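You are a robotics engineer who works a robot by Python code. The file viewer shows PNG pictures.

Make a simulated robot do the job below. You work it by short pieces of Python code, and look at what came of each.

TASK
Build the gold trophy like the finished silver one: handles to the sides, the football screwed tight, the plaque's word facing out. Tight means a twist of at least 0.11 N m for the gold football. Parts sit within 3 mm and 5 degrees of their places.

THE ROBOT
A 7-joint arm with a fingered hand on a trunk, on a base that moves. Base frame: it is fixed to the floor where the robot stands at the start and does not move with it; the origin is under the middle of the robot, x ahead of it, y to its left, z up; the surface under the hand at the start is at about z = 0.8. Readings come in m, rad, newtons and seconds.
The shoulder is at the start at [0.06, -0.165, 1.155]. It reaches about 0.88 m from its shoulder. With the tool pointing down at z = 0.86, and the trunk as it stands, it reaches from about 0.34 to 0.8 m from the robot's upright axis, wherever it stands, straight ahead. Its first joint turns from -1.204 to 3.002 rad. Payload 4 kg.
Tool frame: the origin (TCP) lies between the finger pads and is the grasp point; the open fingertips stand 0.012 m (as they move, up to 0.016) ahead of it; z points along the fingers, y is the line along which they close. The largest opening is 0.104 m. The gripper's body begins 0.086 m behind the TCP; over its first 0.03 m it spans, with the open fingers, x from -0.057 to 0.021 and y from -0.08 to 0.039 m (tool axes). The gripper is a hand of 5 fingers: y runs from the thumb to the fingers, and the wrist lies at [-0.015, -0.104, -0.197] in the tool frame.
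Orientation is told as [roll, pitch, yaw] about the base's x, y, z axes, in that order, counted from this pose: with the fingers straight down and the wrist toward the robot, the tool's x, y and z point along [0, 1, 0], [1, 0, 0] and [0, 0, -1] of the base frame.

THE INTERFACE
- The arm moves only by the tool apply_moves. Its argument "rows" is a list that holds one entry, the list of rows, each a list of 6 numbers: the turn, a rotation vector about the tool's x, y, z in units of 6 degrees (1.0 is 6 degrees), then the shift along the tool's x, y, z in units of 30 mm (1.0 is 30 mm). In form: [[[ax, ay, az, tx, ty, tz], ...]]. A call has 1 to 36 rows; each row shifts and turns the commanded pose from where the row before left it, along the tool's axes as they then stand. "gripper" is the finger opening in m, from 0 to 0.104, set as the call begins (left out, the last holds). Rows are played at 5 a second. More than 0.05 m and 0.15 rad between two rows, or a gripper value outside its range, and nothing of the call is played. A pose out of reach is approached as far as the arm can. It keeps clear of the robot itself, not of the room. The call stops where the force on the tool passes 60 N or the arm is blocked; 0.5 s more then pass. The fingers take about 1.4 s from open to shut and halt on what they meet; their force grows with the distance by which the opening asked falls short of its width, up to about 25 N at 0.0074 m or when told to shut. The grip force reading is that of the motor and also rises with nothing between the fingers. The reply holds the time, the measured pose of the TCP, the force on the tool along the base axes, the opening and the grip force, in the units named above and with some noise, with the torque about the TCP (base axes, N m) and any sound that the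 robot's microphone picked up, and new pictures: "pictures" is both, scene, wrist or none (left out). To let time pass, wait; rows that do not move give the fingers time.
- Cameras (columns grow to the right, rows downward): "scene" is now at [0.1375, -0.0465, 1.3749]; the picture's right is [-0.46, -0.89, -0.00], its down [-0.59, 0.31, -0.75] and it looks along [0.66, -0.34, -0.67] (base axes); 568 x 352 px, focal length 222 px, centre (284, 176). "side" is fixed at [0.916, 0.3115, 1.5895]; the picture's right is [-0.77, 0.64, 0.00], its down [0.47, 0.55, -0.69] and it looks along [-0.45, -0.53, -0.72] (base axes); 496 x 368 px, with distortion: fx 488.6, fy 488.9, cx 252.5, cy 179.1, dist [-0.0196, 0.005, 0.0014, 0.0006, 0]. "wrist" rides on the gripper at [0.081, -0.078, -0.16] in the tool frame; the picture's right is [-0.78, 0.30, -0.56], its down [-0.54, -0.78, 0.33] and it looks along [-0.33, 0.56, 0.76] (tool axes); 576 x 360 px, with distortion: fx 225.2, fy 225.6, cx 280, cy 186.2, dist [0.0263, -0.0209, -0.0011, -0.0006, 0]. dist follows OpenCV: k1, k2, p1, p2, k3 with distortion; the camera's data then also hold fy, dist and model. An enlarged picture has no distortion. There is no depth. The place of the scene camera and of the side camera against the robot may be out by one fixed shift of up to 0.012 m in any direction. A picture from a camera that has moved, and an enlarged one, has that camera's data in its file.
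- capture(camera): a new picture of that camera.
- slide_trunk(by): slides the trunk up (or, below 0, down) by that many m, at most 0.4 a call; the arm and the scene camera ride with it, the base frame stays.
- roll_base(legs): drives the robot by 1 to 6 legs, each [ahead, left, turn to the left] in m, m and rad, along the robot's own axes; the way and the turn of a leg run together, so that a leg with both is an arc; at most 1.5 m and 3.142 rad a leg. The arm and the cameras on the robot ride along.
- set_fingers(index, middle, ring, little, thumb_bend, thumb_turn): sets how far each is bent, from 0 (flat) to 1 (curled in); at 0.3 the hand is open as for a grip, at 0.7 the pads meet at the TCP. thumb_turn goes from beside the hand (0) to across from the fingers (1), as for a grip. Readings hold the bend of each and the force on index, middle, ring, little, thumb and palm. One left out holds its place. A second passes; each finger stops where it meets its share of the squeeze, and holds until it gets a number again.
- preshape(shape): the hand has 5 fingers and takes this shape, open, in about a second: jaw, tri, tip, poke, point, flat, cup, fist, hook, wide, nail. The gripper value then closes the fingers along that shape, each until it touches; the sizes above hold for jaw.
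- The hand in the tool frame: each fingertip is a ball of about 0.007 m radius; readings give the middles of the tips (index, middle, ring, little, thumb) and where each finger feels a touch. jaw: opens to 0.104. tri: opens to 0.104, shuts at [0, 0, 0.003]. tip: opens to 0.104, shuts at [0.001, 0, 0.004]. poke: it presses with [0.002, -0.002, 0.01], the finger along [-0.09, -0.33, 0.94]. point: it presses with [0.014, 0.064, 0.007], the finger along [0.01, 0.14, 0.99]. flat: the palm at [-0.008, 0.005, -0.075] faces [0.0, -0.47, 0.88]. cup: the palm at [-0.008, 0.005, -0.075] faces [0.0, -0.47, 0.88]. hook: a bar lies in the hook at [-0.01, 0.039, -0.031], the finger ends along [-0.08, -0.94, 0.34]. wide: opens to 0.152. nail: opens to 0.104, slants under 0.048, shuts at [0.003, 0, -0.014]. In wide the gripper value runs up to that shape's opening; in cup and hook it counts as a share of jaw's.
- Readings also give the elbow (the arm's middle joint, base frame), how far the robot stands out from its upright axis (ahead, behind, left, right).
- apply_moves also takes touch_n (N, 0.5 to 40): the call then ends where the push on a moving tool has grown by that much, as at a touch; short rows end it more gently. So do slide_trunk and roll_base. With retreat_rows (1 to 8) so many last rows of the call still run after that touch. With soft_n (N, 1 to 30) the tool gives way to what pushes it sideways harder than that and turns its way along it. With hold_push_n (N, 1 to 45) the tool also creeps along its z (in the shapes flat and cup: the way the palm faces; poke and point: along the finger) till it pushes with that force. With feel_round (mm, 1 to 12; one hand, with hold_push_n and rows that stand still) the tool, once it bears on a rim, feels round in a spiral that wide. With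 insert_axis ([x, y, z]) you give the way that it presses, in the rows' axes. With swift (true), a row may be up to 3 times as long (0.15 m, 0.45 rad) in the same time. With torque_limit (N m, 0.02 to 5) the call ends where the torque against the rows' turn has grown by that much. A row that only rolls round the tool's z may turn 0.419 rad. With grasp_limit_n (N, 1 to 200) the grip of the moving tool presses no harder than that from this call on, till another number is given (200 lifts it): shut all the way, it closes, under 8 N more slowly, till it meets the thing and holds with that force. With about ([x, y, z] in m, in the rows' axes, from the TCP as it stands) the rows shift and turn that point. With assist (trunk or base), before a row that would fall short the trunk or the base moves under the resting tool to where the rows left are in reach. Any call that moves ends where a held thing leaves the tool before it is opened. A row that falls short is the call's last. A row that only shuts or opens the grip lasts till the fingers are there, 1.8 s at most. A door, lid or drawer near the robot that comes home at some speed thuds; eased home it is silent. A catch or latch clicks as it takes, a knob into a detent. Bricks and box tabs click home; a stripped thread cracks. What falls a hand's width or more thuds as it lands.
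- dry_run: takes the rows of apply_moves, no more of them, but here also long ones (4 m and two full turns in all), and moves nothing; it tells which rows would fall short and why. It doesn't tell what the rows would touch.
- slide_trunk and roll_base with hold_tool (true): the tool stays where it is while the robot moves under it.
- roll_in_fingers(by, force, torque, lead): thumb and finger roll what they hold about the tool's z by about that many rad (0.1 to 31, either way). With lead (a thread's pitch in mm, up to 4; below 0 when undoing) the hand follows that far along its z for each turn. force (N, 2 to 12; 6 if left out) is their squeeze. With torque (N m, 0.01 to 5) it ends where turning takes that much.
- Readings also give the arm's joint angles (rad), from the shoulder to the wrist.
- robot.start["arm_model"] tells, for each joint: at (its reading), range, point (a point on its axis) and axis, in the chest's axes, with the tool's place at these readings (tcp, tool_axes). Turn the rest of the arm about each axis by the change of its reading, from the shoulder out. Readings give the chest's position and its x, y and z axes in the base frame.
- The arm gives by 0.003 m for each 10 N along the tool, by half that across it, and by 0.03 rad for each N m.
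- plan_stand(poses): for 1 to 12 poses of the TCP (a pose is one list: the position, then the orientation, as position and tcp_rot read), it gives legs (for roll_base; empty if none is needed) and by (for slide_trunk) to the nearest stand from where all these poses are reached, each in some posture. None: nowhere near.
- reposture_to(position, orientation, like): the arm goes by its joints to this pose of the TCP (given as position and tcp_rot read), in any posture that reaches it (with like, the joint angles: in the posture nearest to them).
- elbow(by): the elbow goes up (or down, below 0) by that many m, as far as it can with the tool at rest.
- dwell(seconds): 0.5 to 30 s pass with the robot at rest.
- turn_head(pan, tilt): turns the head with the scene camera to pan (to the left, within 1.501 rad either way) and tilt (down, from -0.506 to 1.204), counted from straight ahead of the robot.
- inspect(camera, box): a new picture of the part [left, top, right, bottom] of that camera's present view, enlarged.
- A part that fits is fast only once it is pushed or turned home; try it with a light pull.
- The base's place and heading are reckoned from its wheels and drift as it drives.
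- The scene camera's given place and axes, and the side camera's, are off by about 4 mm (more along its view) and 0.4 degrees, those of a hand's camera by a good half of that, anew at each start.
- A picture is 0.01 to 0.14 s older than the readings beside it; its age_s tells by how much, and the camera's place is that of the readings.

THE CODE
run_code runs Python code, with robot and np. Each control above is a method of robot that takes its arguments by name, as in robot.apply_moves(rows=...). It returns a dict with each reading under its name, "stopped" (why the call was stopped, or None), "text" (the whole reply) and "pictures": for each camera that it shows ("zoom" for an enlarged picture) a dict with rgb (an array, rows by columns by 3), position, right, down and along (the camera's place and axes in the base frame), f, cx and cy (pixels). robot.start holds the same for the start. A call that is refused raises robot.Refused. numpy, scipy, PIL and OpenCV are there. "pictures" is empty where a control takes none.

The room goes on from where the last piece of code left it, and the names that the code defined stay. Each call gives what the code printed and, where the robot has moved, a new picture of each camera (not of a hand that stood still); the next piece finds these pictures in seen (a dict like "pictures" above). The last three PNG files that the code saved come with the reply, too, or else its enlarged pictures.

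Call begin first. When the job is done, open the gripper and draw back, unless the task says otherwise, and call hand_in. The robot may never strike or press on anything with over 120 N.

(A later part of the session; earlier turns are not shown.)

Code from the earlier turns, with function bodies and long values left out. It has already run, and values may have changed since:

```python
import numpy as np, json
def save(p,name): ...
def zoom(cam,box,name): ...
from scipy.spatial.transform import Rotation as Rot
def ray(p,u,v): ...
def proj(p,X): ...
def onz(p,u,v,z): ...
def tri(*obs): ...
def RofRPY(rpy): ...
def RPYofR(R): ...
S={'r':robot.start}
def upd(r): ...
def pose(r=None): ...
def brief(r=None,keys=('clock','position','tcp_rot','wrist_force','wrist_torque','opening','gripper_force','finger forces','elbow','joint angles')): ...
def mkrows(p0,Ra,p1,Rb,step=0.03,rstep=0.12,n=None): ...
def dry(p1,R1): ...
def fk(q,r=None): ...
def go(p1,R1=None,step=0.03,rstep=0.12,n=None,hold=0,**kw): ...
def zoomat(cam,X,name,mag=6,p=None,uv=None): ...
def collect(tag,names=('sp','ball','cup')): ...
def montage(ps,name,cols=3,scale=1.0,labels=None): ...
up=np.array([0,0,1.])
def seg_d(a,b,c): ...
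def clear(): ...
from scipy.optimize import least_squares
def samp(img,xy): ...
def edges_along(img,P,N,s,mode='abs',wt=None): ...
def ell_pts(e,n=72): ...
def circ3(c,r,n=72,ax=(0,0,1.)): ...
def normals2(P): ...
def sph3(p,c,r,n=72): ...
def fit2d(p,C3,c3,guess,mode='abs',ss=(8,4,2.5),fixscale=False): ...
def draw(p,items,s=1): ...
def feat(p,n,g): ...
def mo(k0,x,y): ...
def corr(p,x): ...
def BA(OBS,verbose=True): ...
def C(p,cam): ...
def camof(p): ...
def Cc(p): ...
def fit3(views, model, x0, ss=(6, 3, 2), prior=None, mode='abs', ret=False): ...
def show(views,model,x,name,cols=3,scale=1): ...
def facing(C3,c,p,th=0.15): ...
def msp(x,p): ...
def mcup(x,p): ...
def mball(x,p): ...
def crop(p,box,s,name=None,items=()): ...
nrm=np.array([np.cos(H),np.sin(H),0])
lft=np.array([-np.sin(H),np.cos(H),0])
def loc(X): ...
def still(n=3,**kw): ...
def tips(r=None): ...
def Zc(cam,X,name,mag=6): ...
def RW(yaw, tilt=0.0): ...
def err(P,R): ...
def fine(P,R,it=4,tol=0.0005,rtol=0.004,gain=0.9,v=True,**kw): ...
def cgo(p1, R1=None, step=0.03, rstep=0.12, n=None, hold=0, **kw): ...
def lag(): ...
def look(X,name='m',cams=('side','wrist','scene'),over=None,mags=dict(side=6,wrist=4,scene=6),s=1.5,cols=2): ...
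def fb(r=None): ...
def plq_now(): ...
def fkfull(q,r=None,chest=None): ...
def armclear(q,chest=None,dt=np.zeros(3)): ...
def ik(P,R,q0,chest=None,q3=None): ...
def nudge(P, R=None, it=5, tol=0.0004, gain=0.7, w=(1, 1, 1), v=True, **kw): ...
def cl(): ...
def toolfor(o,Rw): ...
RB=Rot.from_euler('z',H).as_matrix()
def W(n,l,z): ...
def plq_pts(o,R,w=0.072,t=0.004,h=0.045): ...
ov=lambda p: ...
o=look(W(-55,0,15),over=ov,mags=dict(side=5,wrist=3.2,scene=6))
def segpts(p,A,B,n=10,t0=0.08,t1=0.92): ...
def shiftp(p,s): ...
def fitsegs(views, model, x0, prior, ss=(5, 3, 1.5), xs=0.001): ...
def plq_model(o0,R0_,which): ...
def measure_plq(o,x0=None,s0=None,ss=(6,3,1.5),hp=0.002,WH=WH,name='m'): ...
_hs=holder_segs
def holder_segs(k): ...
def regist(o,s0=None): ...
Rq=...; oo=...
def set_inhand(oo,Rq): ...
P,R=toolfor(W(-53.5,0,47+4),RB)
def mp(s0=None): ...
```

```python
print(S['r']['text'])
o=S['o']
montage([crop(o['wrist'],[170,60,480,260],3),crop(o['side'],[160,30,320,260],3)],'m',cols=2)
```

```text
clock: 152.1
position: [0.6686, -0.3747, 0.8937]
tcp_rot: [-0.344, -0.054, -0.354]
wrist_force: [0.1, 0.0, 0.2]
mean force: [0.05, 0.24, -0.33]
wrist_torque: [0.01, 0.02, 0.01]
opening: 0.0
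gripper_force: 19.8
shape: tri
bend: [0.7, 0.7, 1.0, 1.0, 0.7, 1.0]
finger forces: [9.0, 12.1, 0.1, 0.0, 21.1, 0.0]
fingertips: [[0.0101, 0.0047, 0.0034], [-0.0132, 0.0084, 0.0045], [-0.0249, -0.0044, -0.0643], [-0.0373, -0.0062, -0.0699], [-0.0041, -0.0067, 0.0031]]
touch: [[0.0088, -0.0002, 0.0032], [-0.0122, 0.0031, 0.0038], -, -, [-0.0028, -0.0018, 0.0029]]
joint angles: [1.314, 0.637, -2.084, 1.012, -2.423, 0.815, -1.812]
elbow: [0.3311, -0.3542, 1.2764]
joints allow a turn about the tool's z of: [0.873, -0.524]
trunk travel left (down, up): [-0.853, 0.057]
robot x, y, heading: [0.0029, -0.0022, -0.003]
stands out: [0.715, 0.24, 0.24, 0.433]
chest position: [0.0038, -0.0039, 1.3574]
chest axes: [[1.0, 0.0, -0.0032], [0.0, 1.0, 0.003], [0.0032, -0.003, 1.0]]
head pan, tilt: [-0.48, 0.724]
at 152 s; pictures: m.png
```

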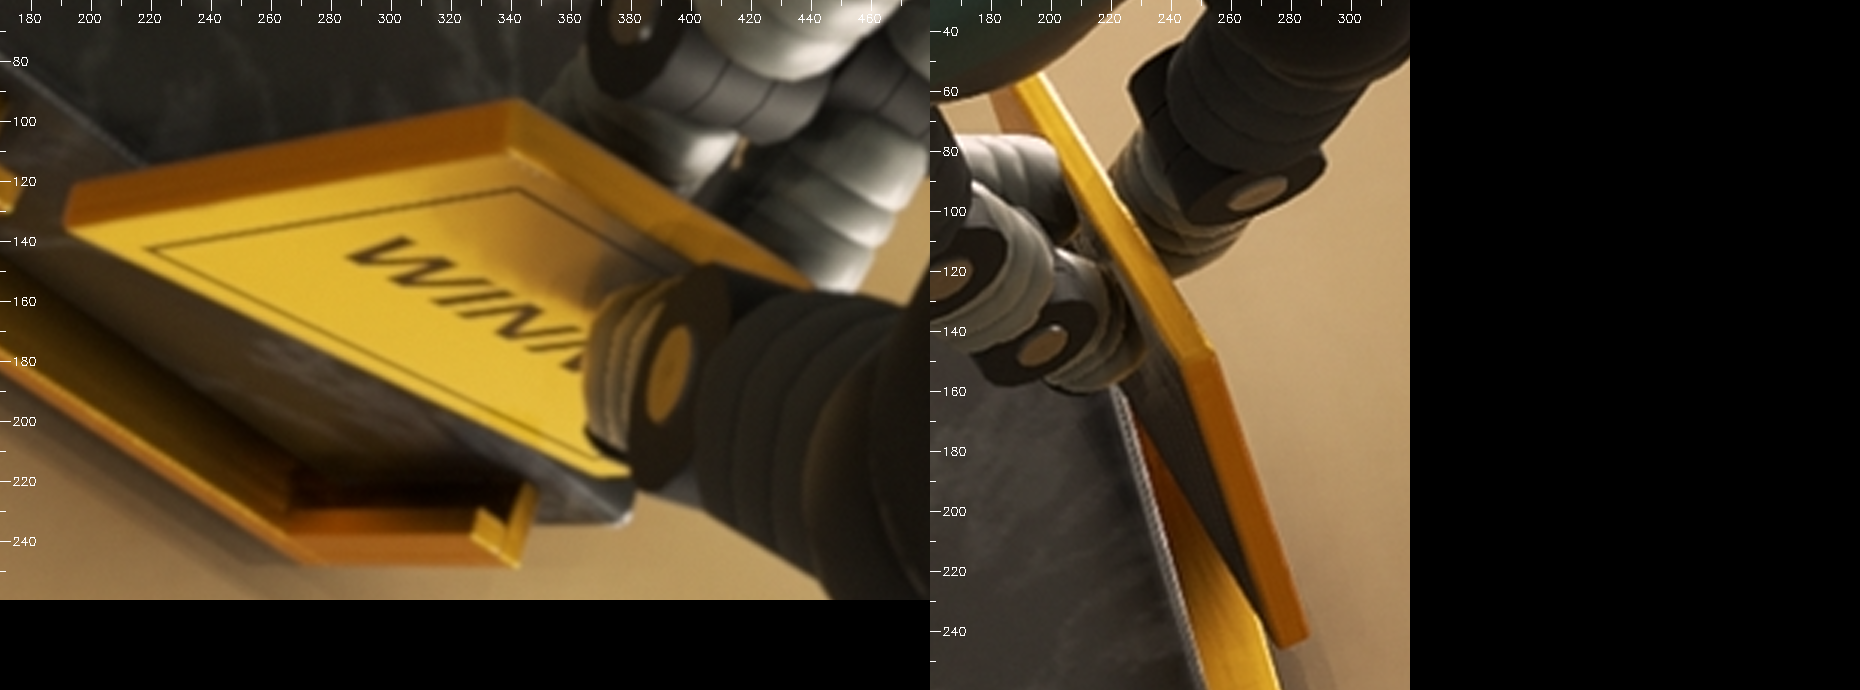

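```python
def ft(r=None):
    r=r or S['r']; print('   tips',(np.array(r['fingertips'])[[0,1,4]]*1000).round(1).tolist(),'f',r['finger forces'],'bend',r['bend'])
r=still(4,grasp_limit_n=12); fb(); ft()
r=still(4,grasp_limit_n=8); fb(); ft()
r=upd(robot.dwell(seconds=1.5)); fb(); ft()
o=look(W(-55,0,10),mags=dict(side=6,wrist=3.5,scene=6),over=ov)
```

```text
stop: None pos [0.6681, -0.3749, 0.8936] [-0.344, -0.054, -0.354] F [0.11, -0.03, -0.31] T [-0.01, 0.0, 0.01] open 0.0 12.3 [5.4, 6.9, 0.0, 0.0, 12.2, 0.1]
   tips [[10.1, 6.4, 5.2], [-7.6, 8.2, 4.4], [-1.4, -7.7, 3.3]] f [5.4, 6.9, 0.0, 0.0, 12.2, 0.1] bend [0.69, 0.7, 1.0, 1.0, 0.7, 1.0]
stop: None pos [0.6682, -0.3749, 0.8936] [-0.344, -0.054, -0.354] F [0.12, 0.04, 0.03] T [-0.02, 0.0, 0.0] open 0.0 8.5 [4.3, 4.0, 0.1, 0.0, 8.2, 0.1]
   tips [[8.9, 7.0, 5.0], [-9.4, 6.9, 4.2], [-0.1, -8.2, 4.4]] f [4.3, 4.0, 0.1, 0.0, 8.2, 0.1] bend [0.68, 0.7, 1.0, 1.0, 0.7, 1.0]
stop: None pos [0.6682, -0.3749, 0.8936] [-0.344, -0.054, -0.354] F [-0.03, 0.05, 0.05] T [0.01, 0.01, 0.0] open 0.0 8.1 [4.7, 3.8, 0.0, 0.1, 8.5, 0.0]
   tips [[8.9, 7.0, 5.0], [-9.0, 7.1, 2.6], [-0.1, -8.2, 4.4]] f [4.7, 3.8, 0.0, 0.1, 8.5, 0.0] bend [0.68, 0.7, 1.0, 1.0, 0.7, 1.0]
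at 156 s; pictures: scene, wrist, side, t_wrist.png, t_scene.png, m.png
```

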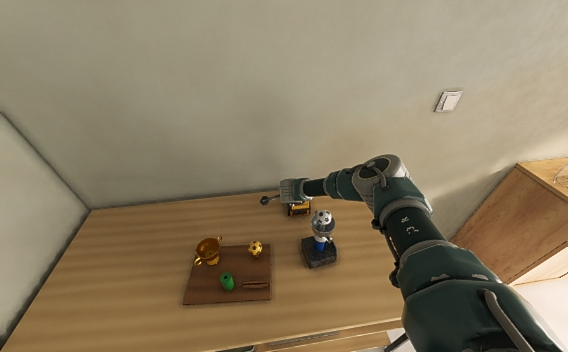

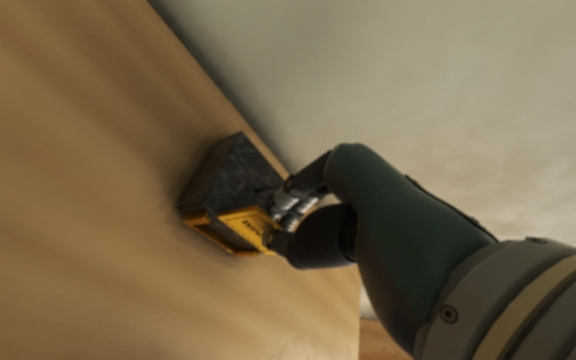

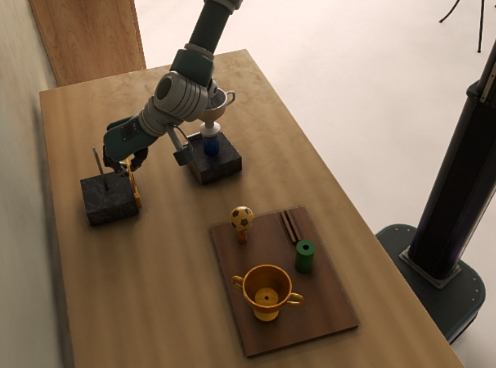

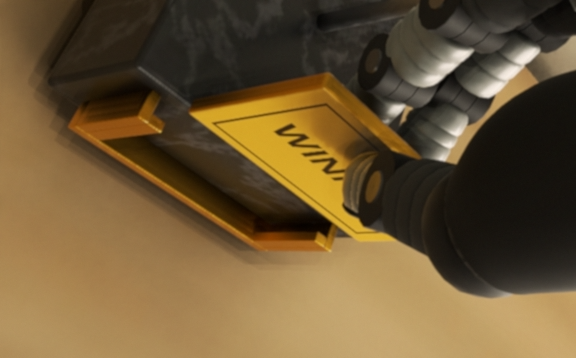

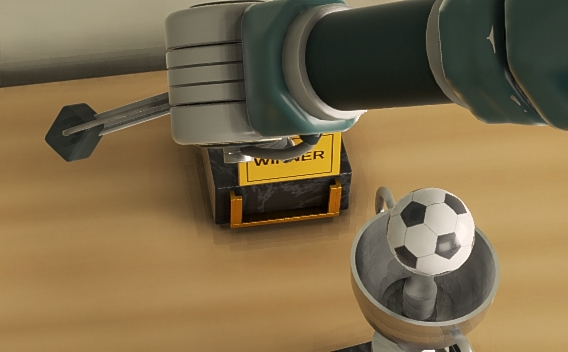

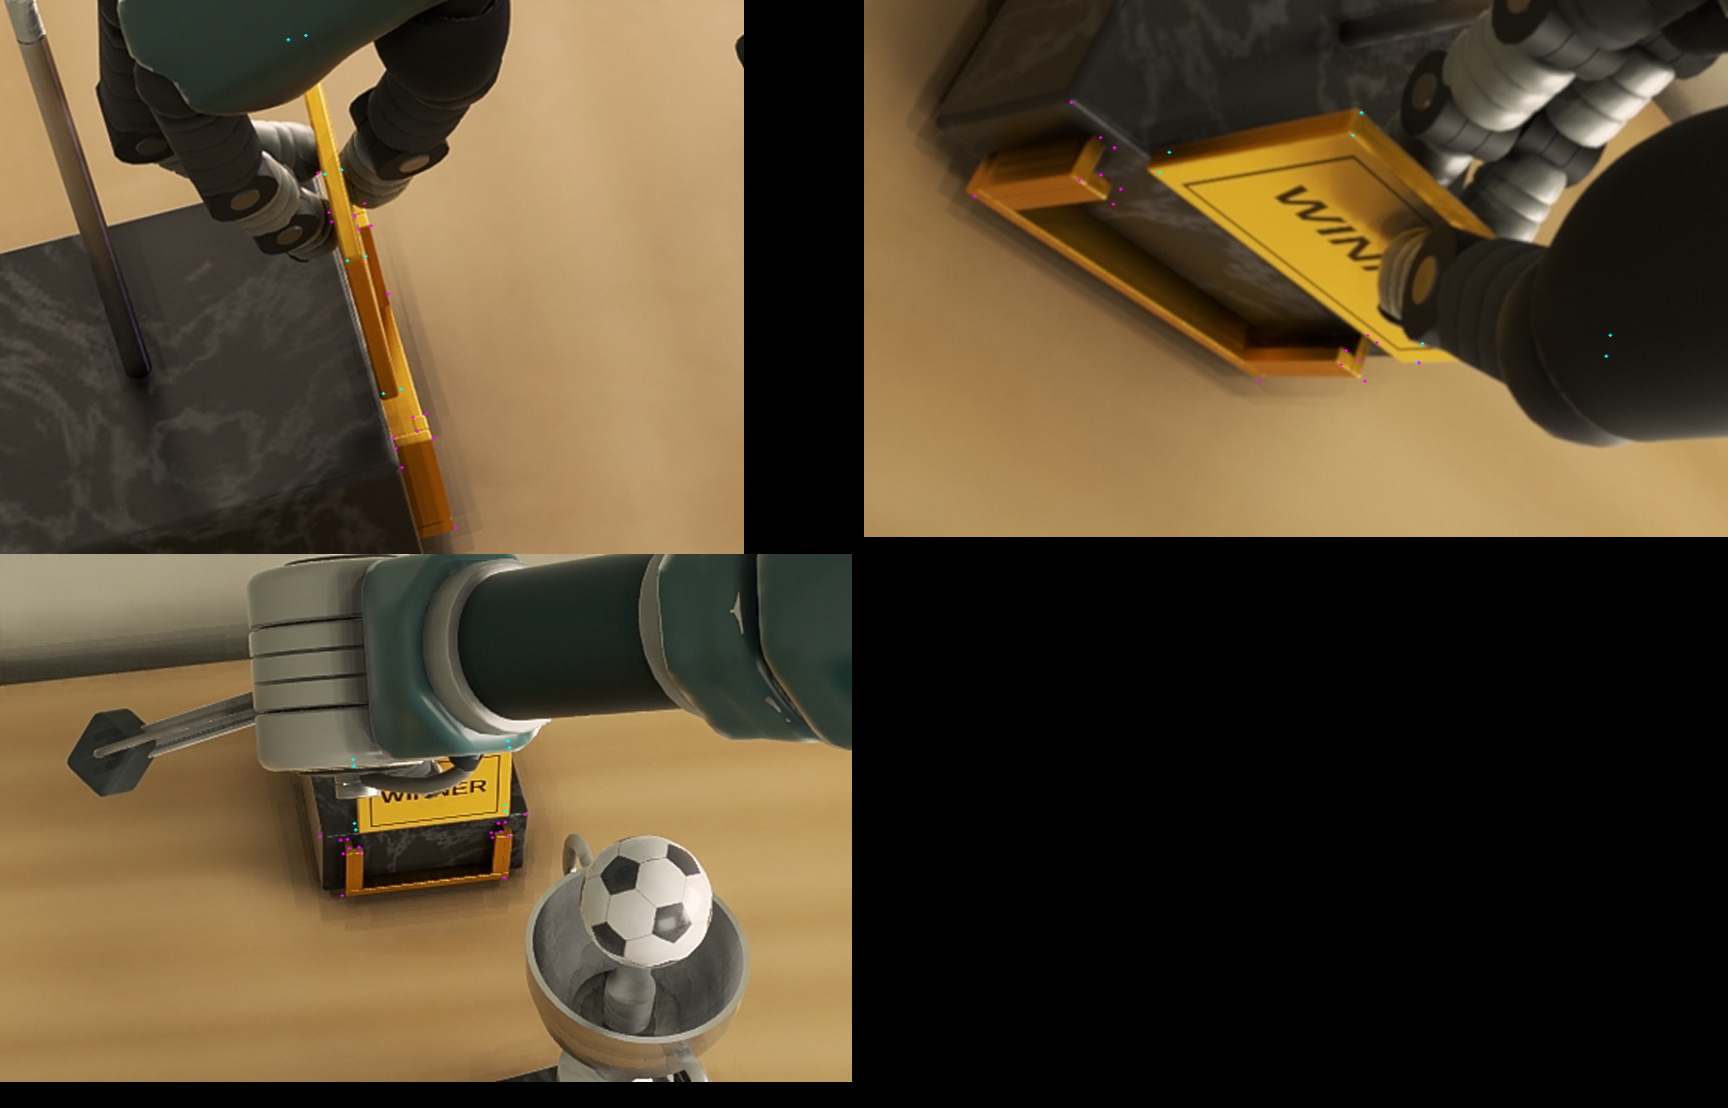

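```python
def mp(x0=None,ss=(4,2.5,1.5),name='m'):
    o={cam:Zc(cam,W(-55,0,5),'t_'+cam,mag=m) for cam,m in dict(side=6,wrist=3.5,scene=6).items()}
    oo,Rq,hh=measure_plq(o,x0=x0,s0=S['s0'],ss=ss,hp=0.0003,name=name); set_inhand(oo,Rq); S['o']=o
    return oo,Rq
set_inhand(W(-52.8,-1,52.5),RB@Rot.from_rotvec([0,0,-0.02]).as_matrix())
mp(); r=upd(robot.dwell(seconds=2)); ft(); mp();
```

```text
side [-1.4  0.5] 0.07; wrist [-6.2 -3.2] 0.05; scene [2.2 0.3] 0.04; 
res 0.12 h 0.048177496227882845 rot(n,l,z) mrad [-29.  -3. -22.]
top c [-52.9  -1.3  54.3] bottom L [-52.   33.3   5.1] bottom R [-53.6 -38.7   7.2]
   tips [[8.9, 7.0, 5.0], [-7.6, 7.1, 4.4], [0.0, -7.5, 2.3]] f [5.2, 3.1, 0.0, 0.0, 8.2, 0.0] bend [0.68, 0.7, 1.0, 1.0, 0.7, 1.0]
side [-1.7  0.7] 0.03; wrist [-6.1 -3.2] 0.05; scene [2.2 0.3] 0.04; 
res 0.13 h 0.04794862044984792 rot(n,l,z) mrad [-35.   5. -35.]
top c [-53.   -0.8  54.5] bottom L [-52.   33.5   5.3] bottom R [-54.5 -38.4   7.8]
at 158 s; pictures: scene, wrist, side, t_wrist.png, t_scene.png, m.png
```

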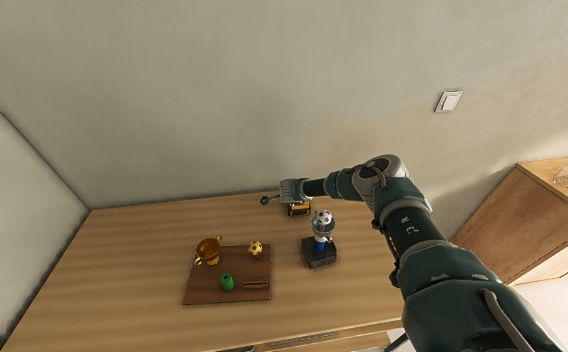

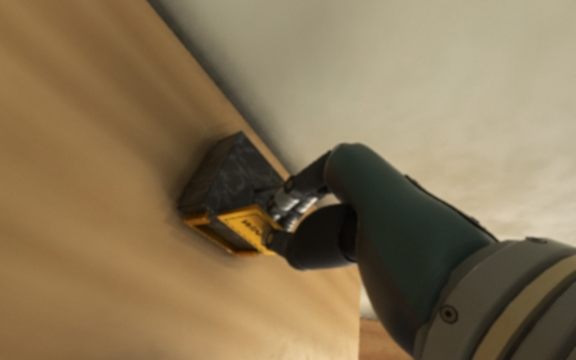

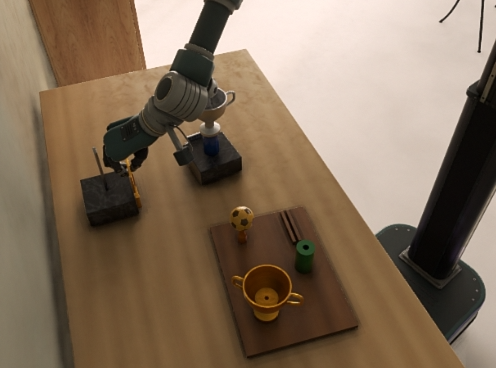

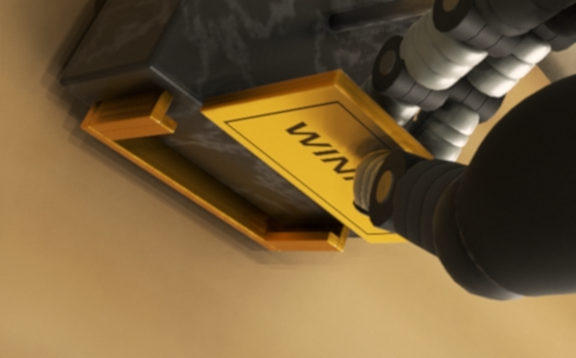

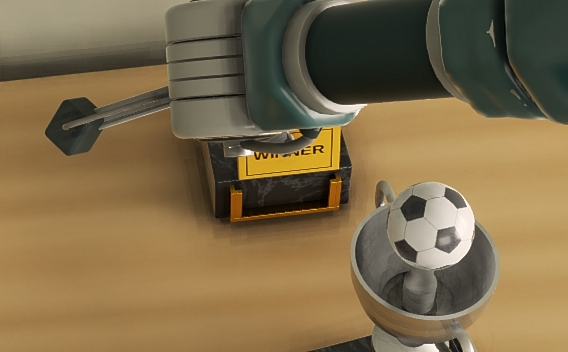

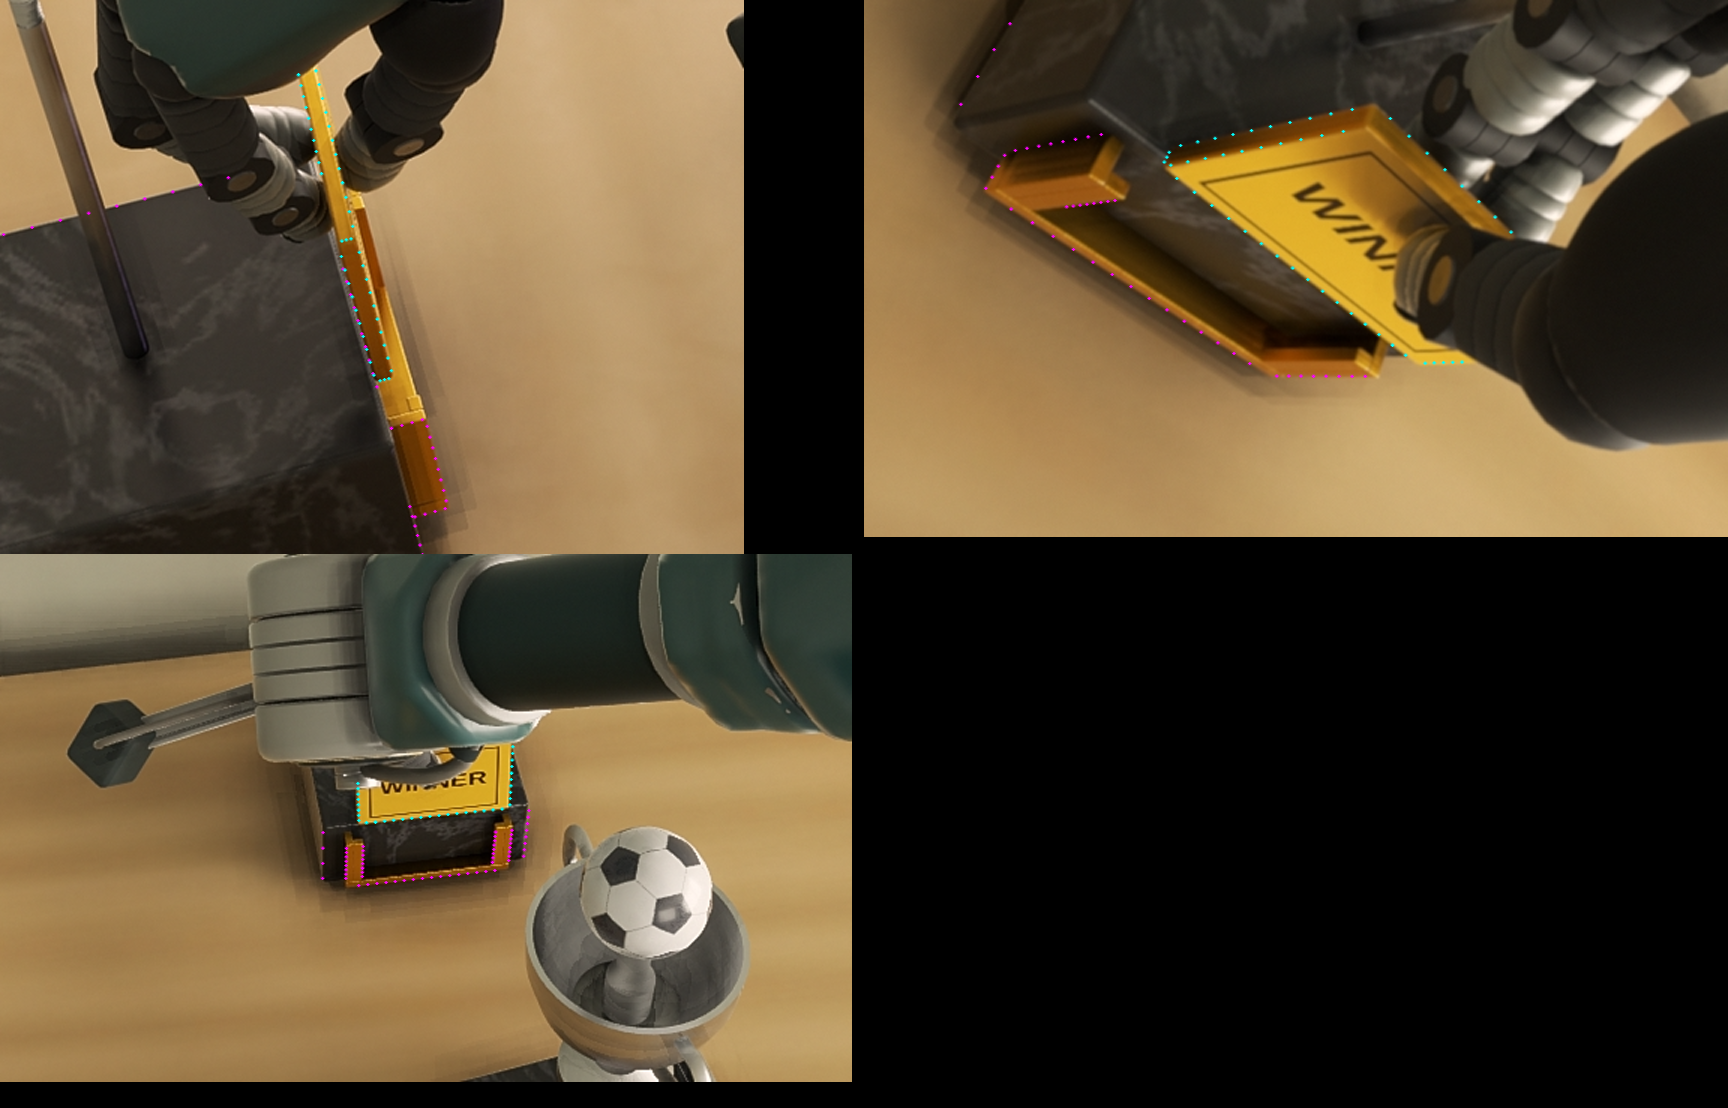

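```python
S['h']=0.048
def plq_to(n,l,zb,rot=(0,0,0),gain=1.0,**kw):
    P,R=toolfor(W(n,l,48+zb),RB@Rot.from_rotvec(rot).as_matrix()); p,Ra=pose()
    dR=Rot.from_matrix(R@Ra.T).as_rotvec()
    kw.setdefault('touch_n',2.0)
    r=cgo(S['cp']+gain*(P-p),Rot.from_rotvec(gain*dR).as_matrix()@S['cR'],step=0.0015,rstep=0.008,hold=3,**kw); fb(); ft(); print('   lag',np.round(lag(),1)); return r
plq_to(-54.5,0,1.0); mp(); cl()
```

```text
stop: None pos [0.6671, -0.3718, 0.889] [-0.309, -0.064, -0.321] F [0.07, 0.09, -0.53] T [-0.04, -0.01, 0.03] open 0.0 7.5 [5.3, 2.9, 0.0, 0.0, 8.1, 0.0]
   tips [[7.7, 5.4, 5.6], [-7.6, 7.1, 4.4], [0.0, -7.5, 2.3]] f [5.3, 2.9, 0.0, 0.0, 8.1, 0.0] bend [0.68, 0.7, 1.0, 1.0, 0.7, 1.0]
   lag [ 0.3  0.7  3.5 -4.5  1.4 -0.8]
side [-1.7  0.8] 0.09; wrist [-3.9 -3. ] 0.06; scene [2.2 0.2] 0.05; 
res 0.19 h 0.048019903876636426 rot(n,l,z) mrad [ 6. -5. -1.]
top c [-54.9   0.3  49.7] bottom L [-54.7  36.6   1.9] bottom R [-54.7 -35.4   1.4]
clear [ 47.  50.  58.  89. 211.  43.] q [ 1.307  0.665 -2.08   1.037 -2.459  0.763 -1.789] chest z 1.3574
at 160 s; pictures: scene, wrist, side, t_wrist.png, t_scene.png, m.png
```

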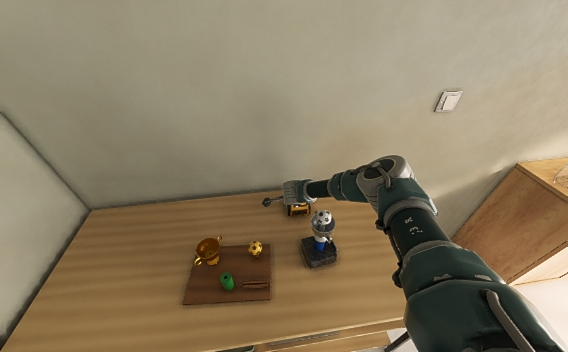

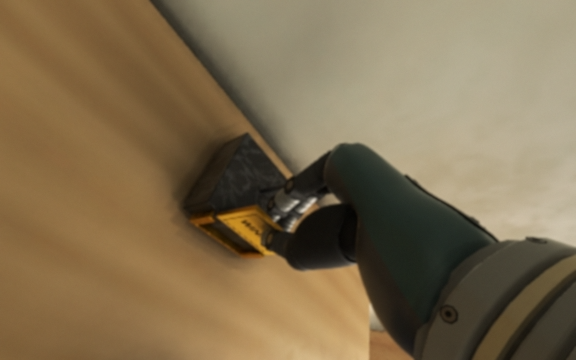

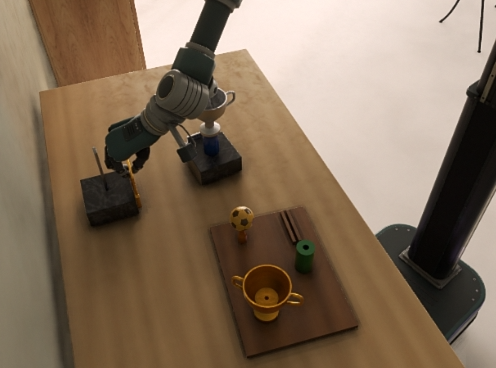

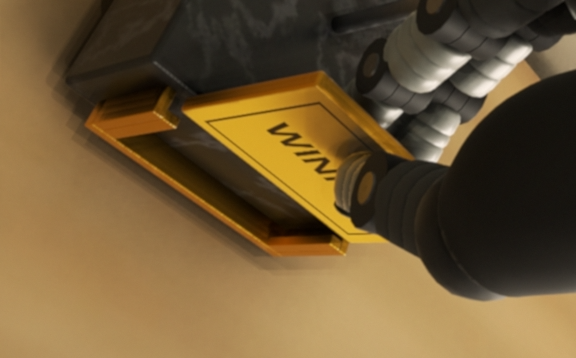

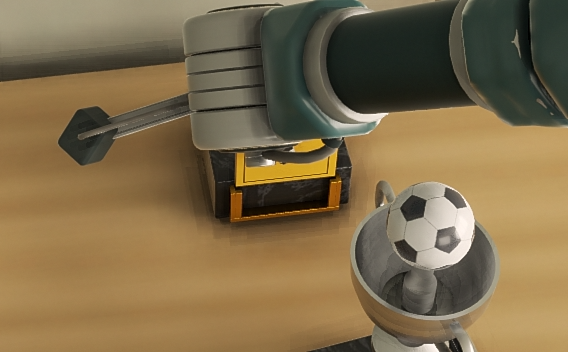

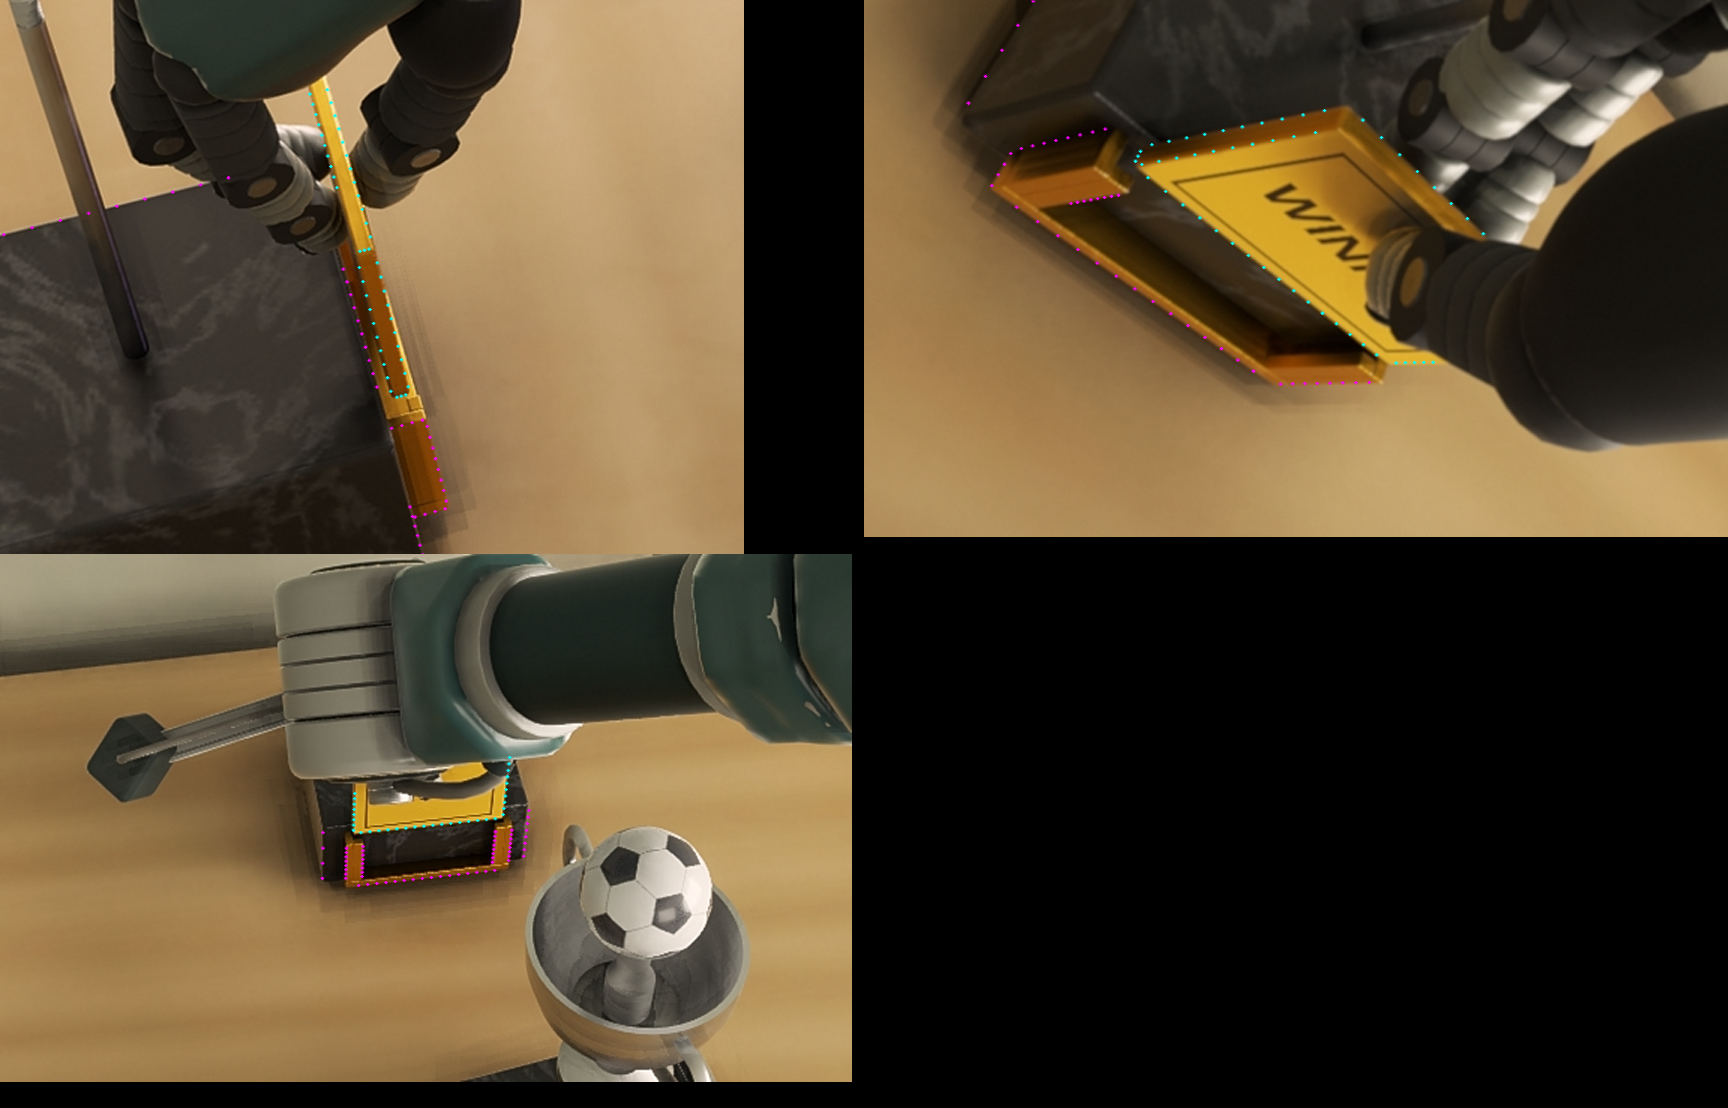

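```python
r=cgo(S['cp']-0.0035*up+0.0006*nrm-0.0003*lft,step=0.001,hold=3,touch_n=2); fb(); mp(name='m0');
```

```text
stop: None pos [0.667, -0.3734, 0.8859] [-0.309, -0.064, -0.321] F [0.15, -0.35, -0.37] T [0.0, 0.02, -0.03] open 0.0 7.8 [5.5, 3.6, 0.0, 0.1, 8.9, 0.0]
side [-1.6  0.8] 0.02; wrist [-2.8 -1.6] 0.01; scene [2.2 0.2] 0.07; 
res 0.15 h 0.04801883813192109 rot(n,l,z) mrad [-5.  0.  2.]
top c [-54.2   0.2  46.4] bottom L [-54.3  36.   -1.8] bottom R [-54.1 -36.   -1.4]
at 162 s; pictures: scene, wrist, side, t_wrist.png, t_scene.png, m0.png
```

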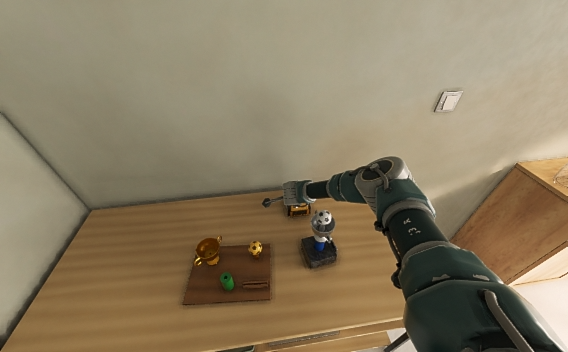

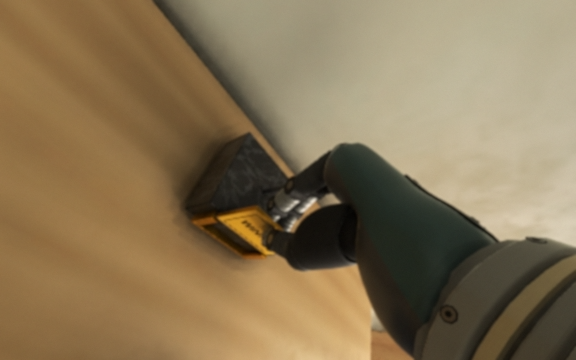

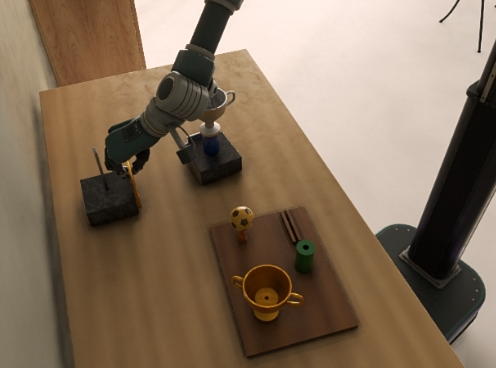

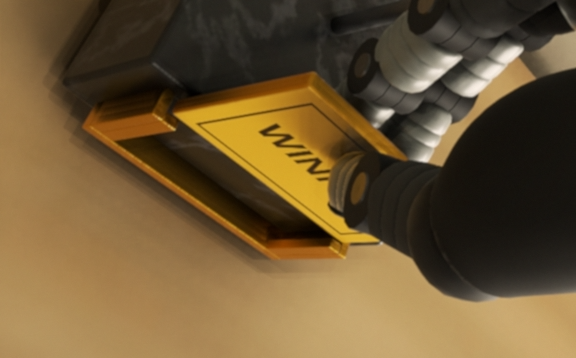

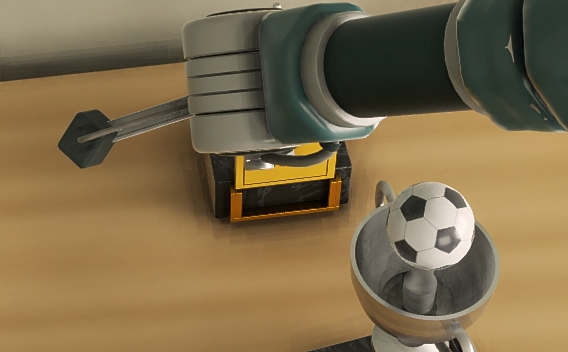

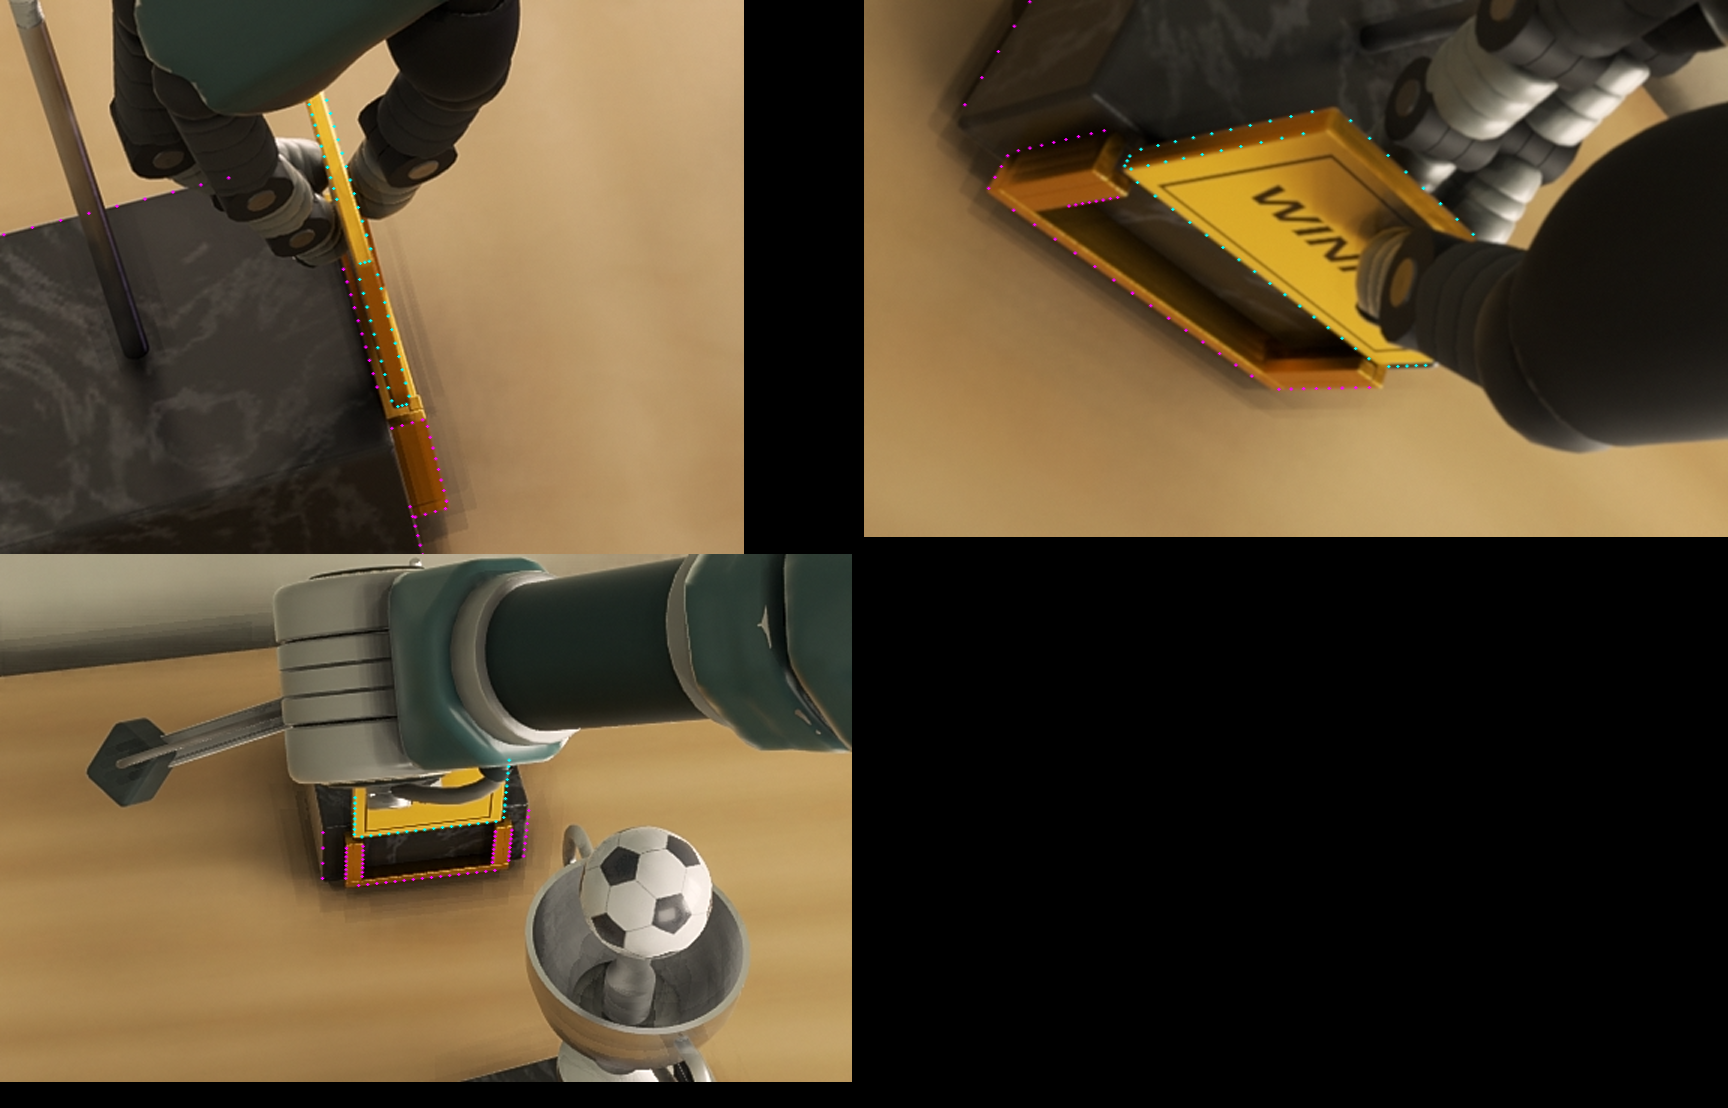

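```python
r=cgo(S['cp']+0.0023*nrm,step=0.0008,hold=3,touch_n=2); fb(); mp(name='m0');
```

```text
stop: None pos [0.6709, -0.3737, 0.8853] [-0.309, -0.064, -0.321] F [-0.06, 0.01, -0.3] T [0.02, 0.04, 0.0] open 0.0 8.0 [5.2, 3.6, 0.1, 0.0, 9.1, 0.1]
side [-2.1  0.9] 0.1; wrist [ 4.4 -1.1] 0.07; scene [2.2 0.2] 0.06; 
res 0.13 h 0.048954653979085834 rot(n,l,z) mrad [ 6. 15.  7.]
top c [-51.    0.8  46.1] bottom L [-52.   37.1  -2.7] bottom R [-51.5 -34.9  -3.1]
at 163 s; pictures: scene, wrist, side, t_wrist.png, t_scene.png, m0.png
```

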